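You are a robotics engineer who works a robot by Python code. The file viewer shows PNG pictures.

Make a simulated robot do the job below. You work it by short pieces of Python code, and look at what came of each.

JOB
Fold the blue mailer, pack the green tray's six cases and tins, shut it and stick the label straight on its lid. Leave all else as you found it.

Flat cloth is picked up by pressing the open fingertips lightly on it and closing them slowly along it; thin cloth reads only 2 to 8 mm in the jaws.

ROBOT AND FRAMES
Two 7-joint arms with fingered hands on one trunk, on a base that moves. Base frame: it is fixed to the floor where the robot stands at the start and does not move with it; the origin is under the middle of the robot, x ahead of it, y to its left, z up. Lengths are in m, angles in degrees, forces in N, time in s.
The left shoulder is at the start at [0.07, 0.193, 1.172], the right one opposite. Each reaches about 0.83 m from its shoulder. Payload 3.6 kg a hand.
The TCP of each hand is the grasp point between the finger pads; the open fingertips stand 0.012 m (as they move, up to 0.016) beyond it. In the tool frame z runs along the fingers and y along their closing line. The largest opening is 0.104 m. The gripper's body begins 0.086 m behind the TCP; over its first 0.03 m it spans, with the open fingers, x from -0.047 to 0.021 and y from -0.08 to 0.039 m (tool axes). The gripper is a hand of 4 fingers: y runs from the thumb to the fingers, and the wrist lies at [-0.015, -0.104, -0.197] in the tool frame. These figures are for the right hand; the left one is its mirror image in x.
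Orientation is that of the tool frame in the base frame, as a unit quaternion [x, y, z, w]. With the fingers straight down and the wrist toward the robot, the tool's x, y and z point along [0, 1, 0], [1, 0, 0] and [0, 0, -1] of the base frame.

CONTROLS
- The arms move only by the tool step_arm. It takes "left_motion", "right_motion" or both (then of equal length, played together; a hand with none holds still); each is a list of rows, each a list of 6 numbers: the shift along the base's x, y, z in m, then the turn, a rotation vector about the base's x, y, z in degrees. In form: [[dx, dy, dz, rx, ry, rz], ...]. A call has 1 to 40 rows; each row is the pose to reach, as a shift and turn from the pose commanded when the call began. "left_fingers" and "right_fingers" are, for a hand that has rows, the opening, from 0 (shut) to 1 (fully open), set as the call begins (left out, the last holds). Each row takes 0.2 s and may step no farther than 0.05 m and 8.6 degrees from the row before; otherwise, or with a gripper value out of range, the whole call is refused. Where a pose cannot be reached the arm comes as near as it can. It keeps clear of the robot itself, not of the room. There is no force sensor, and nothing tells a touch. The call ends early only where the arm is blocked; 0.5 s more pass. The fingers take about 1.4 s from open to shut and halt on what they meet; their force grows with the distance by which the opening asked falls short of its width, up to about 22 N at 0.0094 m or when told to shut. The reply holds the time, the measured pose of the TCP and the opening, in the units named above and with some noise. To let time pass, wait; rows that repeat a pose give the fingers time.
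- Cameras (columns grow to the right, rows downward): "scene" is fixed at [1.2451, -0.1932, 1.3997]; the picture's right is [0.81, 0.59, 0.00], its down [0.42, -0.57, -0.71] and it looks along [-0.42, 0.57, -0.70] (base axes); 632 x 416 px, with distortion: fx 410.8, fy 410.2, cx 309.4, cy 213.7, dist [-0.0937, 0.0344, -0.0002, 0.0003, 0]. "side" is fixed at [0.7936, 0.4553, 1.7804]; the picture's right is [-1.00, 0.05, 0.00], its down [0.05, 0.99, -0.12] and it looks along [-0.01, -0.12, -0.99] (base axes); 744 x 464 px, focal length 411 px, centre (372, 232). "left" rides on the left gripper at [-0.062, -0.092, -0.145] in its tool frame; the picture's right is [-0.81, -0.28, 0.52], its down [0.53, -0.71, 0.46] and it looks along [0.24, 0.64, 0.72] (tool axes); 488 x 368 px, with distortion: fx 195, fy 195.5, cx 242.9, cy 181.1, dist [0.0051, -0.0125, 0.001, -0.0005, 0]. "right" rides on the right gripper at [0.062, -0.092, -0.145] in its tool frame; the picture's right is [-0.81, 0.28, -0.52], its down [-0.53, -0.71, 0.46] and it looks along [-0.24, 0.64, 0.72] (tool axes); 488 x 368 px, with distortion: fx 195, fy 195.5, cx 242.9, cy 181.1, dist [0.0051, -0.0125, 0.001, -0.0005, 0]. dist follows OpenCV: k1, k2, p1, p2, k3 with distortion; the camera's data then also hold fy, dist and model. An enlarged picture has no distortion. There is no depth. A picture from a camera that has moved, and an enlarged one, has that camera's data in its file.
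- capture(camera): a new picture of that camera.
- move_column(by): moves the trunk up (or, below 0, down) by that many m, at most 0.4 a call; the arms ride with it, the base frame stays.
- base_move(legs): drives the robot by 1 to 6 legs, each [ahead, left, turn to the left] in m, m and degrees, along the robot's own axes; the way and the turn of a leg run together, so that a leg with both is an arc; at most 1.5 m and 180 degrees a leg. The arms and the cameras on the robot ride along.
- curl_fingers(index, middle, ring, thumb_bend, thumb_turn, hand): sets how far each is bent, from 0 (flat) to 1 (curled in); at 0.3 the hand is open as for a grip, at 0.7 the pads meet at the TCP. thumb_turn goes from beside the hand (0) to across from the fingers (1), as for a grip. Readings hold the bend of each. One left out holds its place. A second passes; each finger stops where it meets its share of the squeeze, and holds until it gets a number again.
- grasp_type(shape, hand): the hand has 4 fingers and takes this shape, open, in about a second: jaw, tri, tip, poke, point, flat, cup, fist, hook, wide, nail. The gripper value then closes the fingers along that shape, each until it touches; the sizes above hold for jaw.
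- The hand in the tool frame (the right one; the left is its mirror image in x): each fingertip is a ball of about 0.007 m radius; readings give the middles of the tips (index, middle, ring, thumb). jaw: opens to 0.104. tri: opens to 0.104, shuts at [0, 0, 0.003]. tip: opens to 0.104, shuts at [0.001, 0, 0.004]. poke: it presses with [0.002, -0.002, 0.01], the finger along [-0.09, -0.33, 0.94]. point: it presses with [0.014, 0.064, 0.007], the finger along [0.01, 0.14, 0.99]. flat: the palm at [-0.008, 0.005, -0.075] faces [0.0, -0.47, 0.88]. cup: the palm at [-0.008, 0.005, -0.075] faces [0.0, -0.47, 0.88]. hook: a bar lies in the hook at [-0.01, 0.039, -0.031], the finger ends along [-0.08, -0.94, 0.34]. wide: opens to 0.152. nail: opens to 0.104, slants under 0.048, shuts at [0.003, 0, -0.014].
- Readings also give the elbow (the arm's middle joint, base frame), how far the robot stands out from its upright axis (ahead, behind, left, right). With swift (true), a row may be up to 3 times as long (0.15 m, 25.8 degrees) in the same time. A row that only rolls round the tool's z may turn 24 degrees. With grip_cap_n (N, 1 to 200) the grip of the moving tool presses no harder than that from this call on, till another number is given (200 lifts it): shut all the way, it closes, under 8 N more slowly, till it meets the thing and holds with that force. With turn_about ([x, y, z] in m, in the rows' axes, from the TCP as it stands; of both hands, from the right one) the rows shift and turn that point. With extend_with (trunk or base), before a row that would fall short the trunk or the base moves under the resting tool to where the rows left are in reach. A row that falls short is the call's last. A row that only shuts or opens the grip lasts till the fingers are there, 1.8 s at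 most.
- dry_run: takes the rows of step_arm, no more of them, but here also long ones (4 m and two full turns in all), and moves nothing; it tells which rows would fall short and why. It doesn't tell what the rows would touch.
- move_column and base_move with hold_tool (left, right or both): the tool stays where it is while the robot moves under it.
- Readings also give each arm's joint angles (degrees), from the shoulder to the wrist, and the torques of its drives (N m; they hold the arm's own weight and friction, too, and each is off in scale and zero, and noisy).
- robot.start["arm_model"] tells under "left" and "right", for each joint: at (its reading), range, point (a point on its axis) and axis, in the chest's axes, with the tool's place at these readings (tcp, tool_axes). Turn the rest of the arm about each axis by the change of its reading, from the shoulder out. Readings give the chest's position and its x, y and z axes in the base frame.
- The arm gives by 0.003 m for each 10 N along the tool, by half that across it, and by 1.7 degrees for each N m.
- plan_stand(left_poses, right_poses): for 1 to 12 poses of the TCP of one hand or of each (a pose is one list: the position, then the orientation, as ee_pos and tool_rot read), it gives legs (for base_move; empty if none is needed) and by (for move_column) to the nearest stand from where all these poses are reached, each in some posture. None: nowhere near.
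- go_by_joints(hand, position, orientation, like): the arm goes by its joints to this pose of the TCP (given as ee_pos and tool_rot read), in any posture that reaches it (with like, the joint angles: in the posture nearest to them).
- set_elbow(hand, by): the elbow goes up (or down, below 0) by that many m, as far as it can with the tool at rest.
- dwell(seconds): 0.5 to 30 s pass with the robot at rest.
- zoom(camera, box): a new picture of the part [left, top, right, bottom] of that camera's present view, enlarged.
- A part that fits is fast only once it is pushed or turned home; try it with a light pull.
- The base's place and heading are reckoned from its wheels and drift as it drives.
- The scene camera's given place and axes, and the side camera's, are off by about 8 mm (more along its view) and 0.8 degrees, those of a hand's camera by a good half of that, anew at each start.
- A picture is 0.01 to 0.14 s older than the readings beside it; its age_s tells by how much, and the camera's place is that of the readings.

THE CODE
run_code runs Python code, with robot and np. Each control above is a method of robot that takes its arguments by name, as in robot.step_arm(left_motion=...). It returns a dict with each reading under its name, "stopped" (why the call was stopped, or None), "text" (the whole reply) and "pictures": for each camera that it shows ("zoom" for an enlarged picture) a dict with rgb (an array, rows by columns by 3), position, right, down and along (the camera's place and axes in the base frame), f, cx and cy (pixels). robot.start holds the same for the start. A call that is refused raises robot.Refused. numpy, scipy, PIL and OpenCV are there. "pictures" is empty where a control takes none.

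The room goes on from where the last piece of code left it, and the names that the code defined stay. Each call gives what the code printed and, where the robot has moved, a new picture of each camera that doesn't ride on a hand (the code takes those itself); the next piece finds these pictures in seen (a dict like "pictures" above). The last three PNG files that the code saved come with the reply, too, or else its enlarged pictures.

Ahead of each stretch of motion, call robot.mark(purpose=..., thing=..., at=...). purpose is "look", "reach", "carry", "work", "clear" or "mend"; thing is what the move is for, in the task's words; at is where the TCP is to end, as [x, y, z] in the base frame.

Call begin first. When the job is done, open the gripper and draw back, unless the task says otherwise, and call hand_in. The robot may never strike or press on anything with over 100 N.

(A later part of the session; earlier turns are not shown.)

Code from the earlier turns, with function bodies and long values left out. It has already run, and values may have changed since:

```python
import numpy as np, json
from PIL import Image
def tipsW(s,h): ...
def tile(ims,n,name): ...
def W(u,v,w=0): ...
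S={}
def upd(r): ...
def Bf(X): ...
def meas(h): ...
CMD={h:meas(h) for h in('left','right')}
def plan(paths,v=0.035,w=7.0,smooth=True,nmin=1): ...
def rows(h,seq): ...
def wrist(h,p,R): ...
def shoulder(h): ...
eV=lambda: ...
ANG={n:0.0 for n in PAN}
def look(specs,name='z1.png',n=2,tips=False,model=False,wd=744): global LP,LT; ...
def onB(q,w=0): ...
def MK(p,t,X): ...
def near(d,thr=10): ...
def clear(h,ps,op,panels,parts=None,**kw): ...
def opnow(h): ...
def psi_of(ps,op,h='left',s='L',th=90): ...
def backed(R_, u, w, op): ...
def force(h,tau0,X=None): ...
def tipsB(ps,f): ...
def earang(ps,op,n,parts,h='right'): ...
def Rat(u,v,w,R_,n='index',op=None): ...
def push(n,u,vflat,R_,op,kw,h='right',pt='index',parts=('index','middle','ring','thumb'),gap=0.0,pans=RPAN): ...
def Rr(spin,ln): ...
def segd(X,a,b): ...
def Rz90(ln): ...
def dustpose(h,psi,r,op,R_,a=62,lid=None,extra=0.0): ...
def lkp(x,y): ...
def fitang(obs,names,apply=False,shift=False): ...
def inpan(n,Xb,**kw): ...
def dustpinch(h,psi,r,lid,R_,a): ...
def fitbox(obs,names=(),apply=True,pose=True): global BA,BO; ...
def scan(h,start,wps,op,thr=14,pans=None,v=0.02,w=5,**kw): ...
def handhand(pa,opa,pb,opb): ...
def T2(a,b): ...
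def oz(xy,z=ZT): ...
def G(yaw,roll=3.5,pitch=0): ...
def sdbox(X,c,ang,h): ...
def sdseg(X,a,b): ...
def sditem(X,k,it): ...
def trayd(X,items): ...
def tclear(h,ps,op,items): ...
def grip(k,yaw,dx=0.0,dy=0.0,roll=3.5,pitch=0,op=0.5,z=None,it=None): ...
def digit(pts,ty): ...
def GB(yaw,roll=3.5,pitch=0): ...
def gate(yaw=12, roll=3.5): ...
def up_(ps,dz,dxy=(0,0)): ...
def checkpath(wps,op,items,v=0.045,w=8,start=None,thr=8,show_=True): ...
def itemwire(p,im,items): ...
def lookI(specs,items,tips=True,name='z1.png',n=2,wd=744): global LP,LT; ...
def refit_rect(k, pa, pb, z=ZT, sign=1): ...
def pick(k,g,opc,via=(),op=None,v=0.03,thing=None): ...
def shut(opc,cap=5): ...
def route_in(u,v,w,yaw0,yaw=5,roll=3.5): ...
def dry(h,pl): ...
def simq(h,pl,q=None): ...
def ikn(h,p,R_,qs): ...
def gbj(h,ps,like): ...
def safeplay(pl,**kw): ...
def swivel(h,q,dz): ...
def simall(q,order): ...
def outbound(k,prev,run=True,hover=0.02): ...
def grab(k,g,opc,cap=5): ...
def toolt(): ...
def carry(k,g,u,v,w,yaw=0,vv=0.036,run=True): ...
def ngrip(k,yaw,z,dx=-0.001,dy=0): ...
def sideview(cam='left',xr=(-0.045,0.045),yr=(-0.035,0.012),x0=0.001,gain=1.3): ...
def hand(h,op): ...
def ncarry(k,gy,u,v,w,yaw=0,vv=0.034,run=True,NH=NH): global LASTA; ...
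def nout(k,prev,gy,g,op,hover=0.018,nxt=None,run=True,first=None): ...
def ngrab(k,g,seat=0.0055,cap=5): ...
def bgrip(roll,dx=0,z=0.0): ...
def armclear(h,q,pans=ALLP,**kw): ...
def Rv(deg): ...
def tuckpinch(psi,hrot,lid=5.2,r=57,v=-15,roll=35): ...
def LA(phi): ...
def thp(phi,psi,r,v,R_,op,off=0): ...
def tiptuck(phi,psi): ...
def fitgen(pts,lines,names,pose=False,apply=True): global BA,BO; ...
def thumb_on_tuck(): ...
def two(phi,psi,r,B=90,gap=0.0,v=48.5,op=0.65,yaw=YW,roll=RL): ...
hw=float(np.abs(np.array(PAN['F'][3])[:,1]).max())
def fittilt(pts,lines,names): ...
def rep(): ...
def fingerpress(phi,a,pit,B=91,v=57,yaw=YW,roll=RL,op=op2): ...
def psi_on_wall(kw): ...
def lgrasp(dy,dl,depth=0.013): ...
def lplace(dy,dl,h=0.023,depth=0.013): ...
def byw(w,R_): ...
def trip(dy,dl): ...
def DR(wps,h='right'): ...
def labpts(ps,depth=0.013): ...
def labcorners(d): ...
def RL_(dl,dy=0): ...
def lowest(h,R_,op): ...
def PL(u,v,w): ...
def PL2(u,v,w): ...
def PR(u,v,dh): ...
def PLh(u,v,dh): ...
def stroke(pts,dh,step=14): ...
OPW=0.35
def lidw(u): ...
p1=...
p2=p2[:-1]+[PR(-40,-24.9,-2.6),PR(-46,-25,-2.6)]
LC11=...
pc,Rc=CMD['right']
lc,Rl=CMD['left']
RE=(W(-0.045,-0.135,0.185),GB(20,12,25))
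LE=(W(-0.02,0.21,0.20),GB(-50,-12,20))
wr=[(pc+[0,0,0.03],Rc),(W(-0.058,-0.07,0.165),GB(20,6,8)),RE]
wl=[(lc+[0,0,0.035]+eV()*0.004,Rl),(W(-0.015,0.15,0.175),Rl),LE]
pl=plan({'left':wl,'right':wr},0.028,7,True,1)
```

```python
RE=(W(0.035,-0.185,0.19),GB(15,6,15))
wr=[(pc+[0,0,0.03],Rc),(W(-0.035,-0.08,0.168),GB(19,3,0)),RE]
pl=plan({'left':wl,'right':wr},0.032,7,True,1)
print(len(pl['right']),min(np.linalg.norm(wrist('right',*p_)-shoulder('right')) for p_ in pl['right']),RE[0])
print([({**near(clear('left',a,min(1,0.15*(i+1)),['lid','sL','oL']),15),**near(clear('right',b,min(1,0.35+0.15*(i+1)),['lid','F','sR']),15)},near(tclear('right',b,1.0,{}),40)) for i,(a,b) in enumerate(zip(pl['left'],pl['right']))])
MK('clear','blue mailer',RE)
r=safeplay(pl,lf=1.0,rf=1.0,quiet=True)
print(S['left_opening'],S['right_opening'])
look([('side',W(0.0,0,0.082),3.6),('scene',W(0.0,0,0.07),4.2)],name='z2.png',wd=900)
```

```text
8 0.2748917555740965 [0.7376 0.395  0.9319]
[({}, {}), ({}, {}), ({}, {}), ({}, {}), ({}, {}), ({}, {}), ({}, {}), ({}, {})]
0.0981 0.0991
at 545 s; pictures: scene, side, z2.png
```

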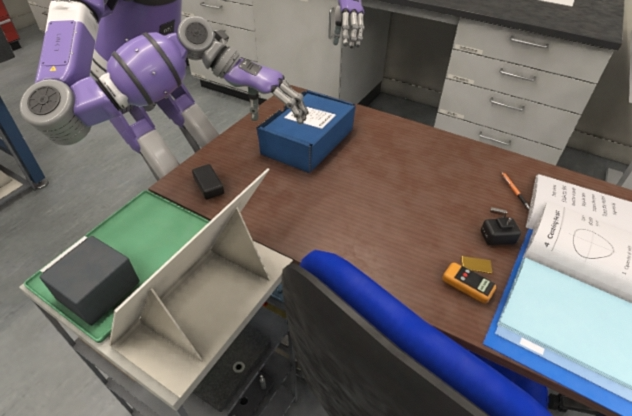

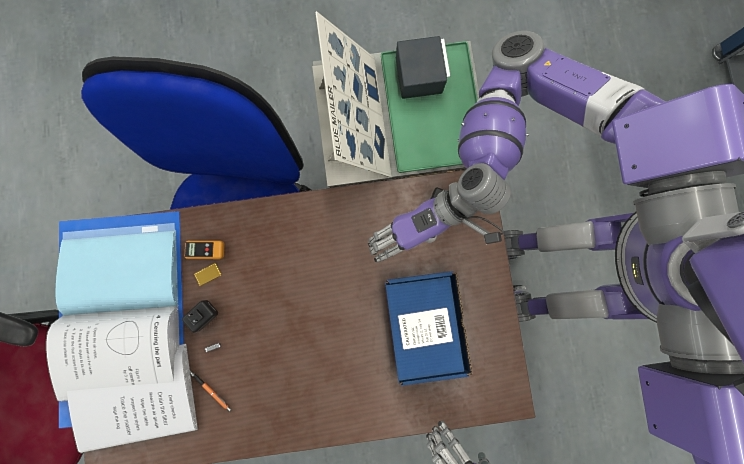

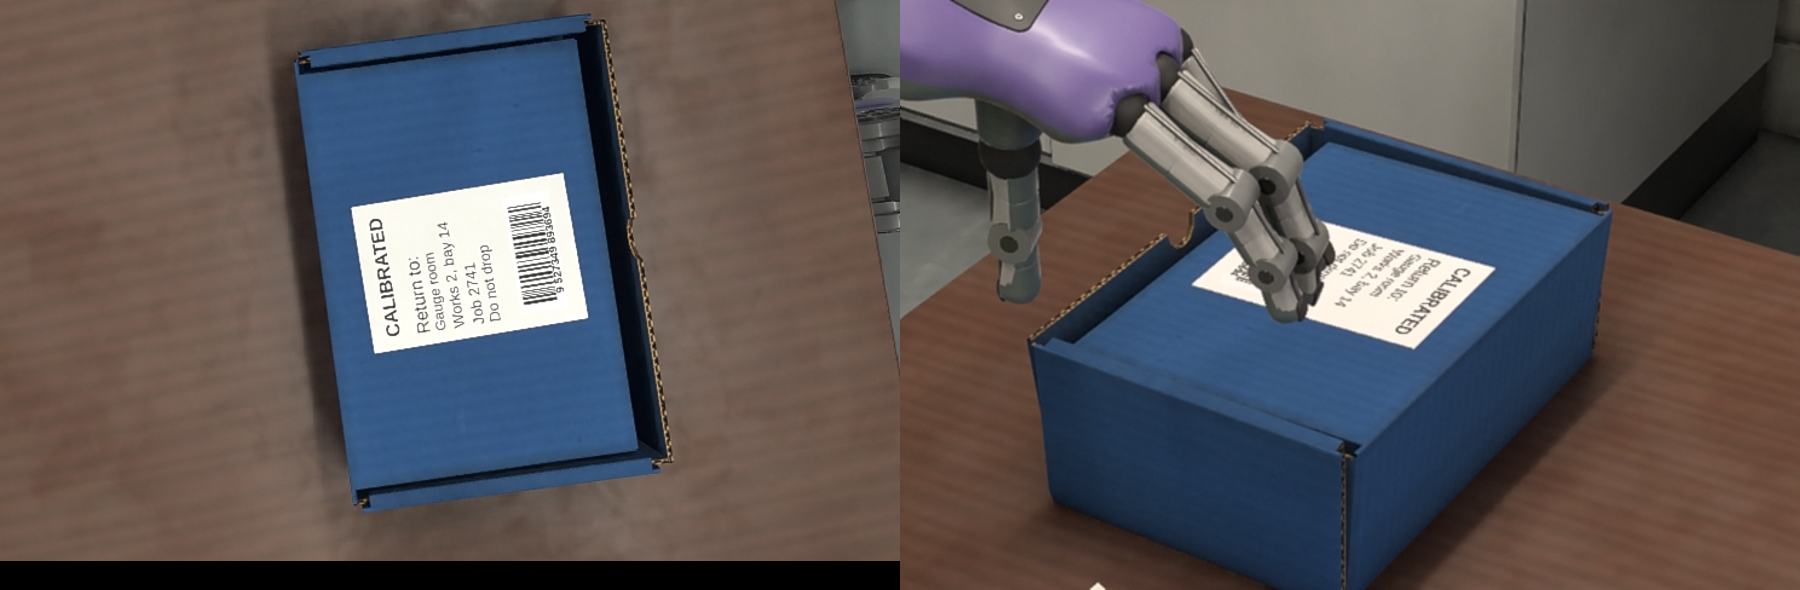

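```python
PTS=[(('lid',306.8,-106.8),(575,39)),(('lid',306.8,106.8),(637,450)),(('F',-157,-hw),(604,22)),(('F',-157,hw),(672,460)),(('B',157.5,-hw),(296,63)),(('B',157.5,hw),(354,503)),
(('lid',306.8,106.8),(1328,142)),(('F',-157,-hw),(1030,340)),(('B',157.5,-hw),(1356,456)),(('B',157.5,hw),(1611,212)),(('F',-157,hw),(1308,123)),(('oR',-77.5,-118),(1053,502))]
fitgen(PTS,[],['B','lid','F'],pose=True,apply=True); print('phi',180-ANG['B']-ANG['lid'])
C_=[onB(q,w_) for q,w_ in(((351,207),81),((374,353),81),((588,318),78),((563,173),78))]; print(C_,np.mean(C_,0))
Ld=[onB(q,w_) for q,w_ in(((575,39),77),((637,450),77),((354,490),81),((299,73),81))]; print(Ld,np.mean(Ld,0))
ya=lambda a,b: np.degrees(np.arctan2(*(a-b)[[1,0]]))
print('label',ya(C_[0],C_[3]),ya(C_[1],C_[2]),ya(C_[1],C_[0])-90,ya(C_[2],C_[3])-90,'lid',ya(Ld[3],Ld[0]),ya(Ld[2],Ld[1]),ya(Ld[1],Ld[0])-90)
before=LP[0]['rgb'].astype(float)
upd(robot.dwell(seconds=4))
look([('side',W(0.0,0,0.082),3.6),('right',W(0,0,0.07),1.3),('left',W(0,0,0.07),1.3),('scene',W(-0.05,-0.07,0.07),8)],name='z1.png')
ims=[]
for cam in('scene','side'):
    ims+= [Image.fromarray(robot.start['pictures'][cam]['rgb']).resize((744,464)),Image.fromarray(robot.capture(camera=cam)['pictures'][cam]['rgb']).resize((744,464))]
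tile(ims,2,'z2.png')
```

```text
{'B': 87.0, 'lid': 94.3, 'F': 83.6, 'du': -0.4, 'dv': -0.3, 'dt': 0.0} res mm [-0.3, 0.1, 0.1, -0.5, -0.2, -1.0, -0.0, 0.8, -0.5, -0.9, 0.5, 0.9, 0.5, -0.2, -0.8, 0.3, -0.3, 0.0, -0.0, -0.6, 0.5, -0.6, 0.2, -0.5]
phi -1.2467591643520421
[array([ 61.6, -35.6,  81. ]), array([60.1, 40.1, 81. ]), array([-53.5,  37.5,  78. ]), array([-51.9, -38.2,  78. ])] [ 4.075  0.95  79.5  ]
[array([ -69. , -106.8,   77. ]), array([-68.6, 107.3,  77. ]), array([ 80. , 107.2,  81. ]), array([  79.3, -108.4,   81. ])] [ 5.425 -0.175 79.   ]
label 1.3122729305551202 1.3111181641244634 1.1351707227116776 1.2108269447623883 lid -0.6181368206944445 -0.03855704634194078 -0.10704476945302588
at 549 s; pictures: scene, side, z1.png, z2.png
```

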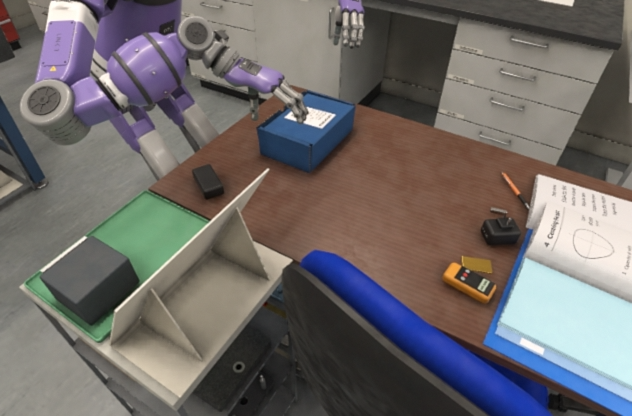

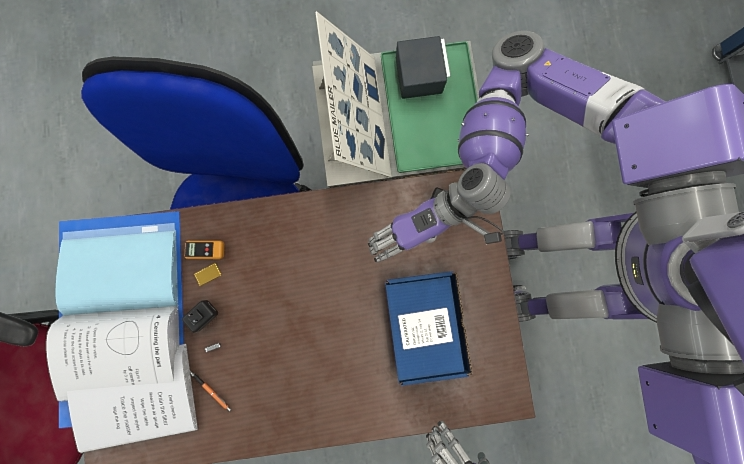

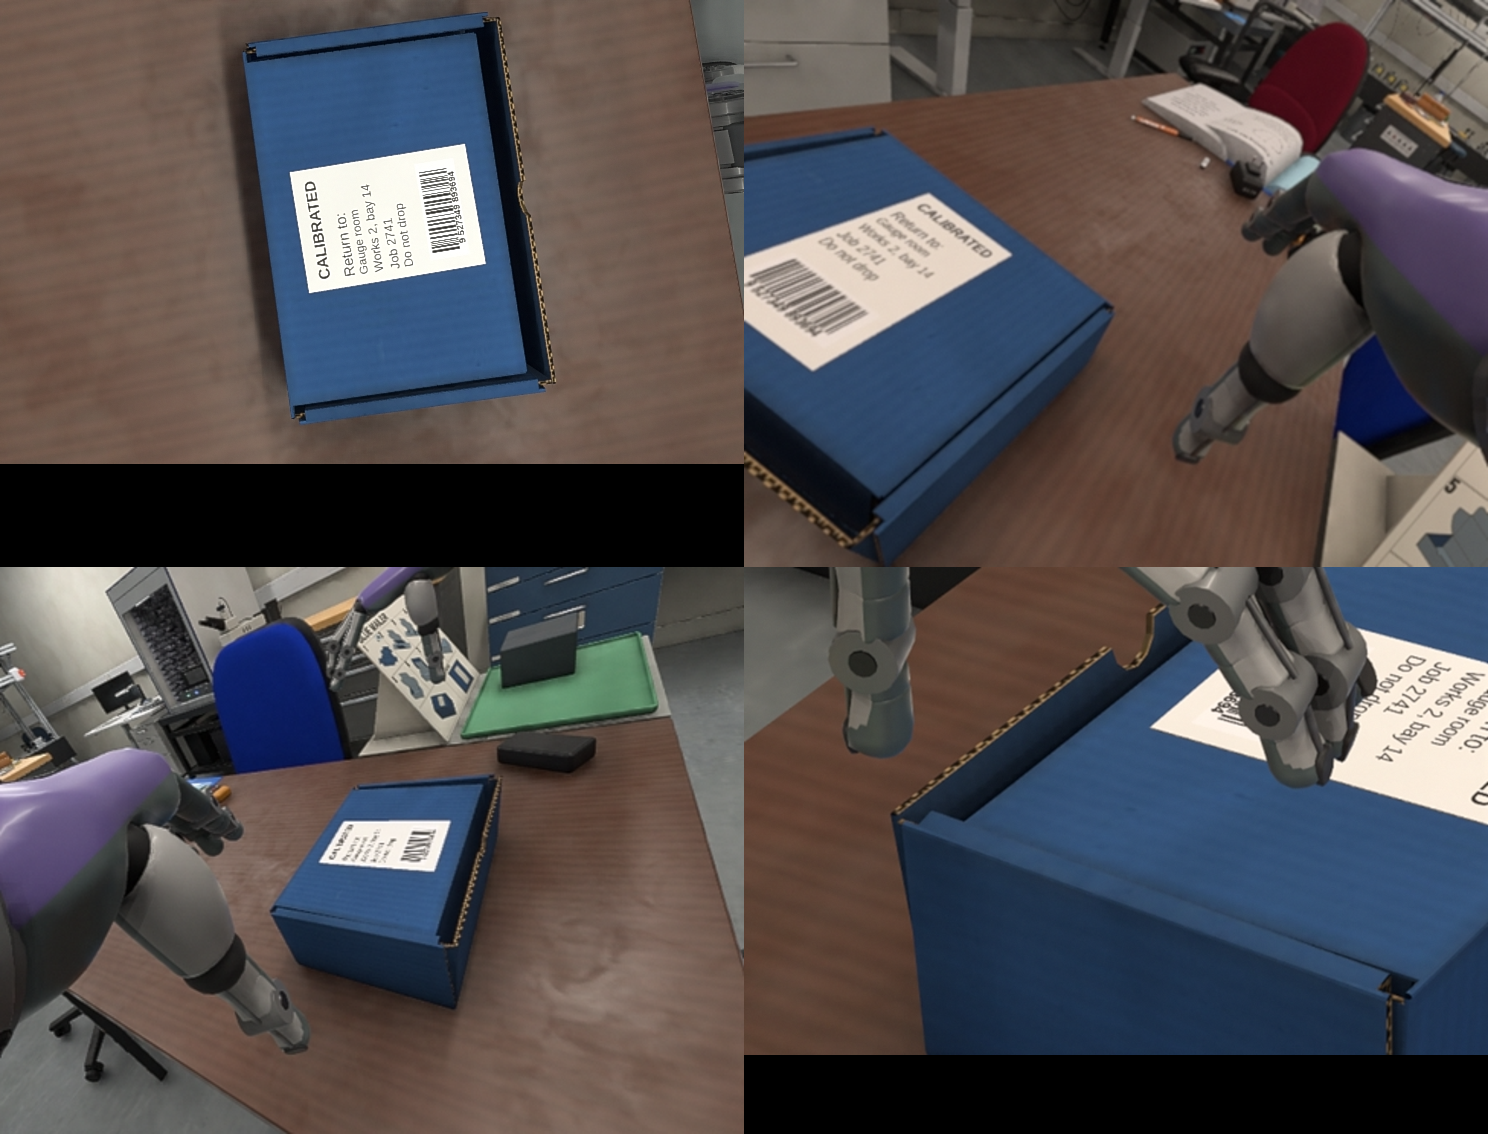

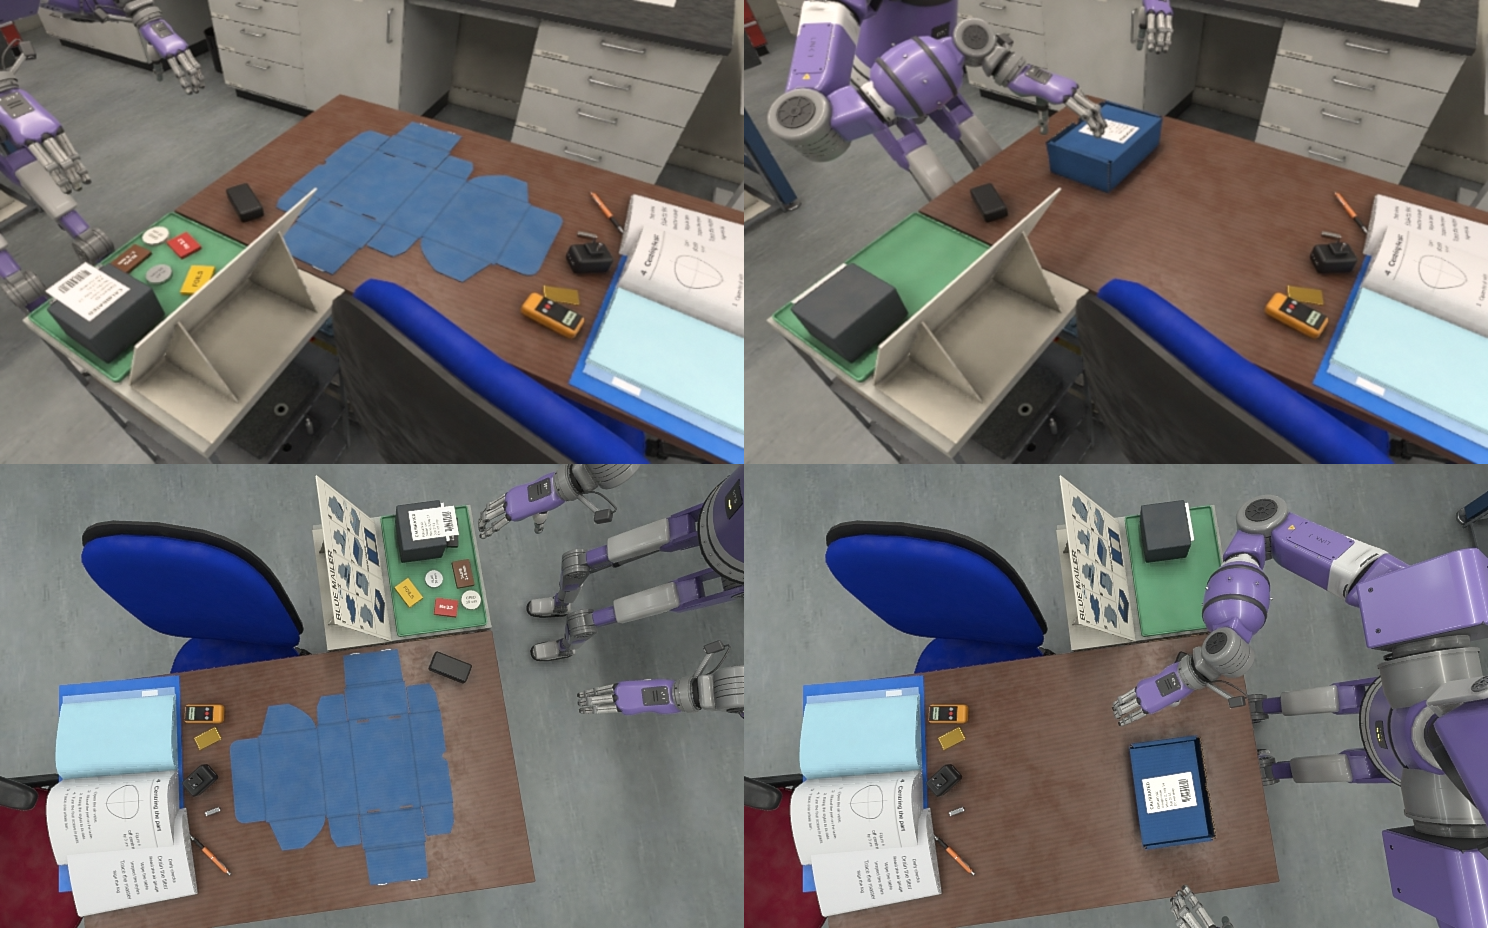

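Request:
hand_in()

```text
Handed in.
```

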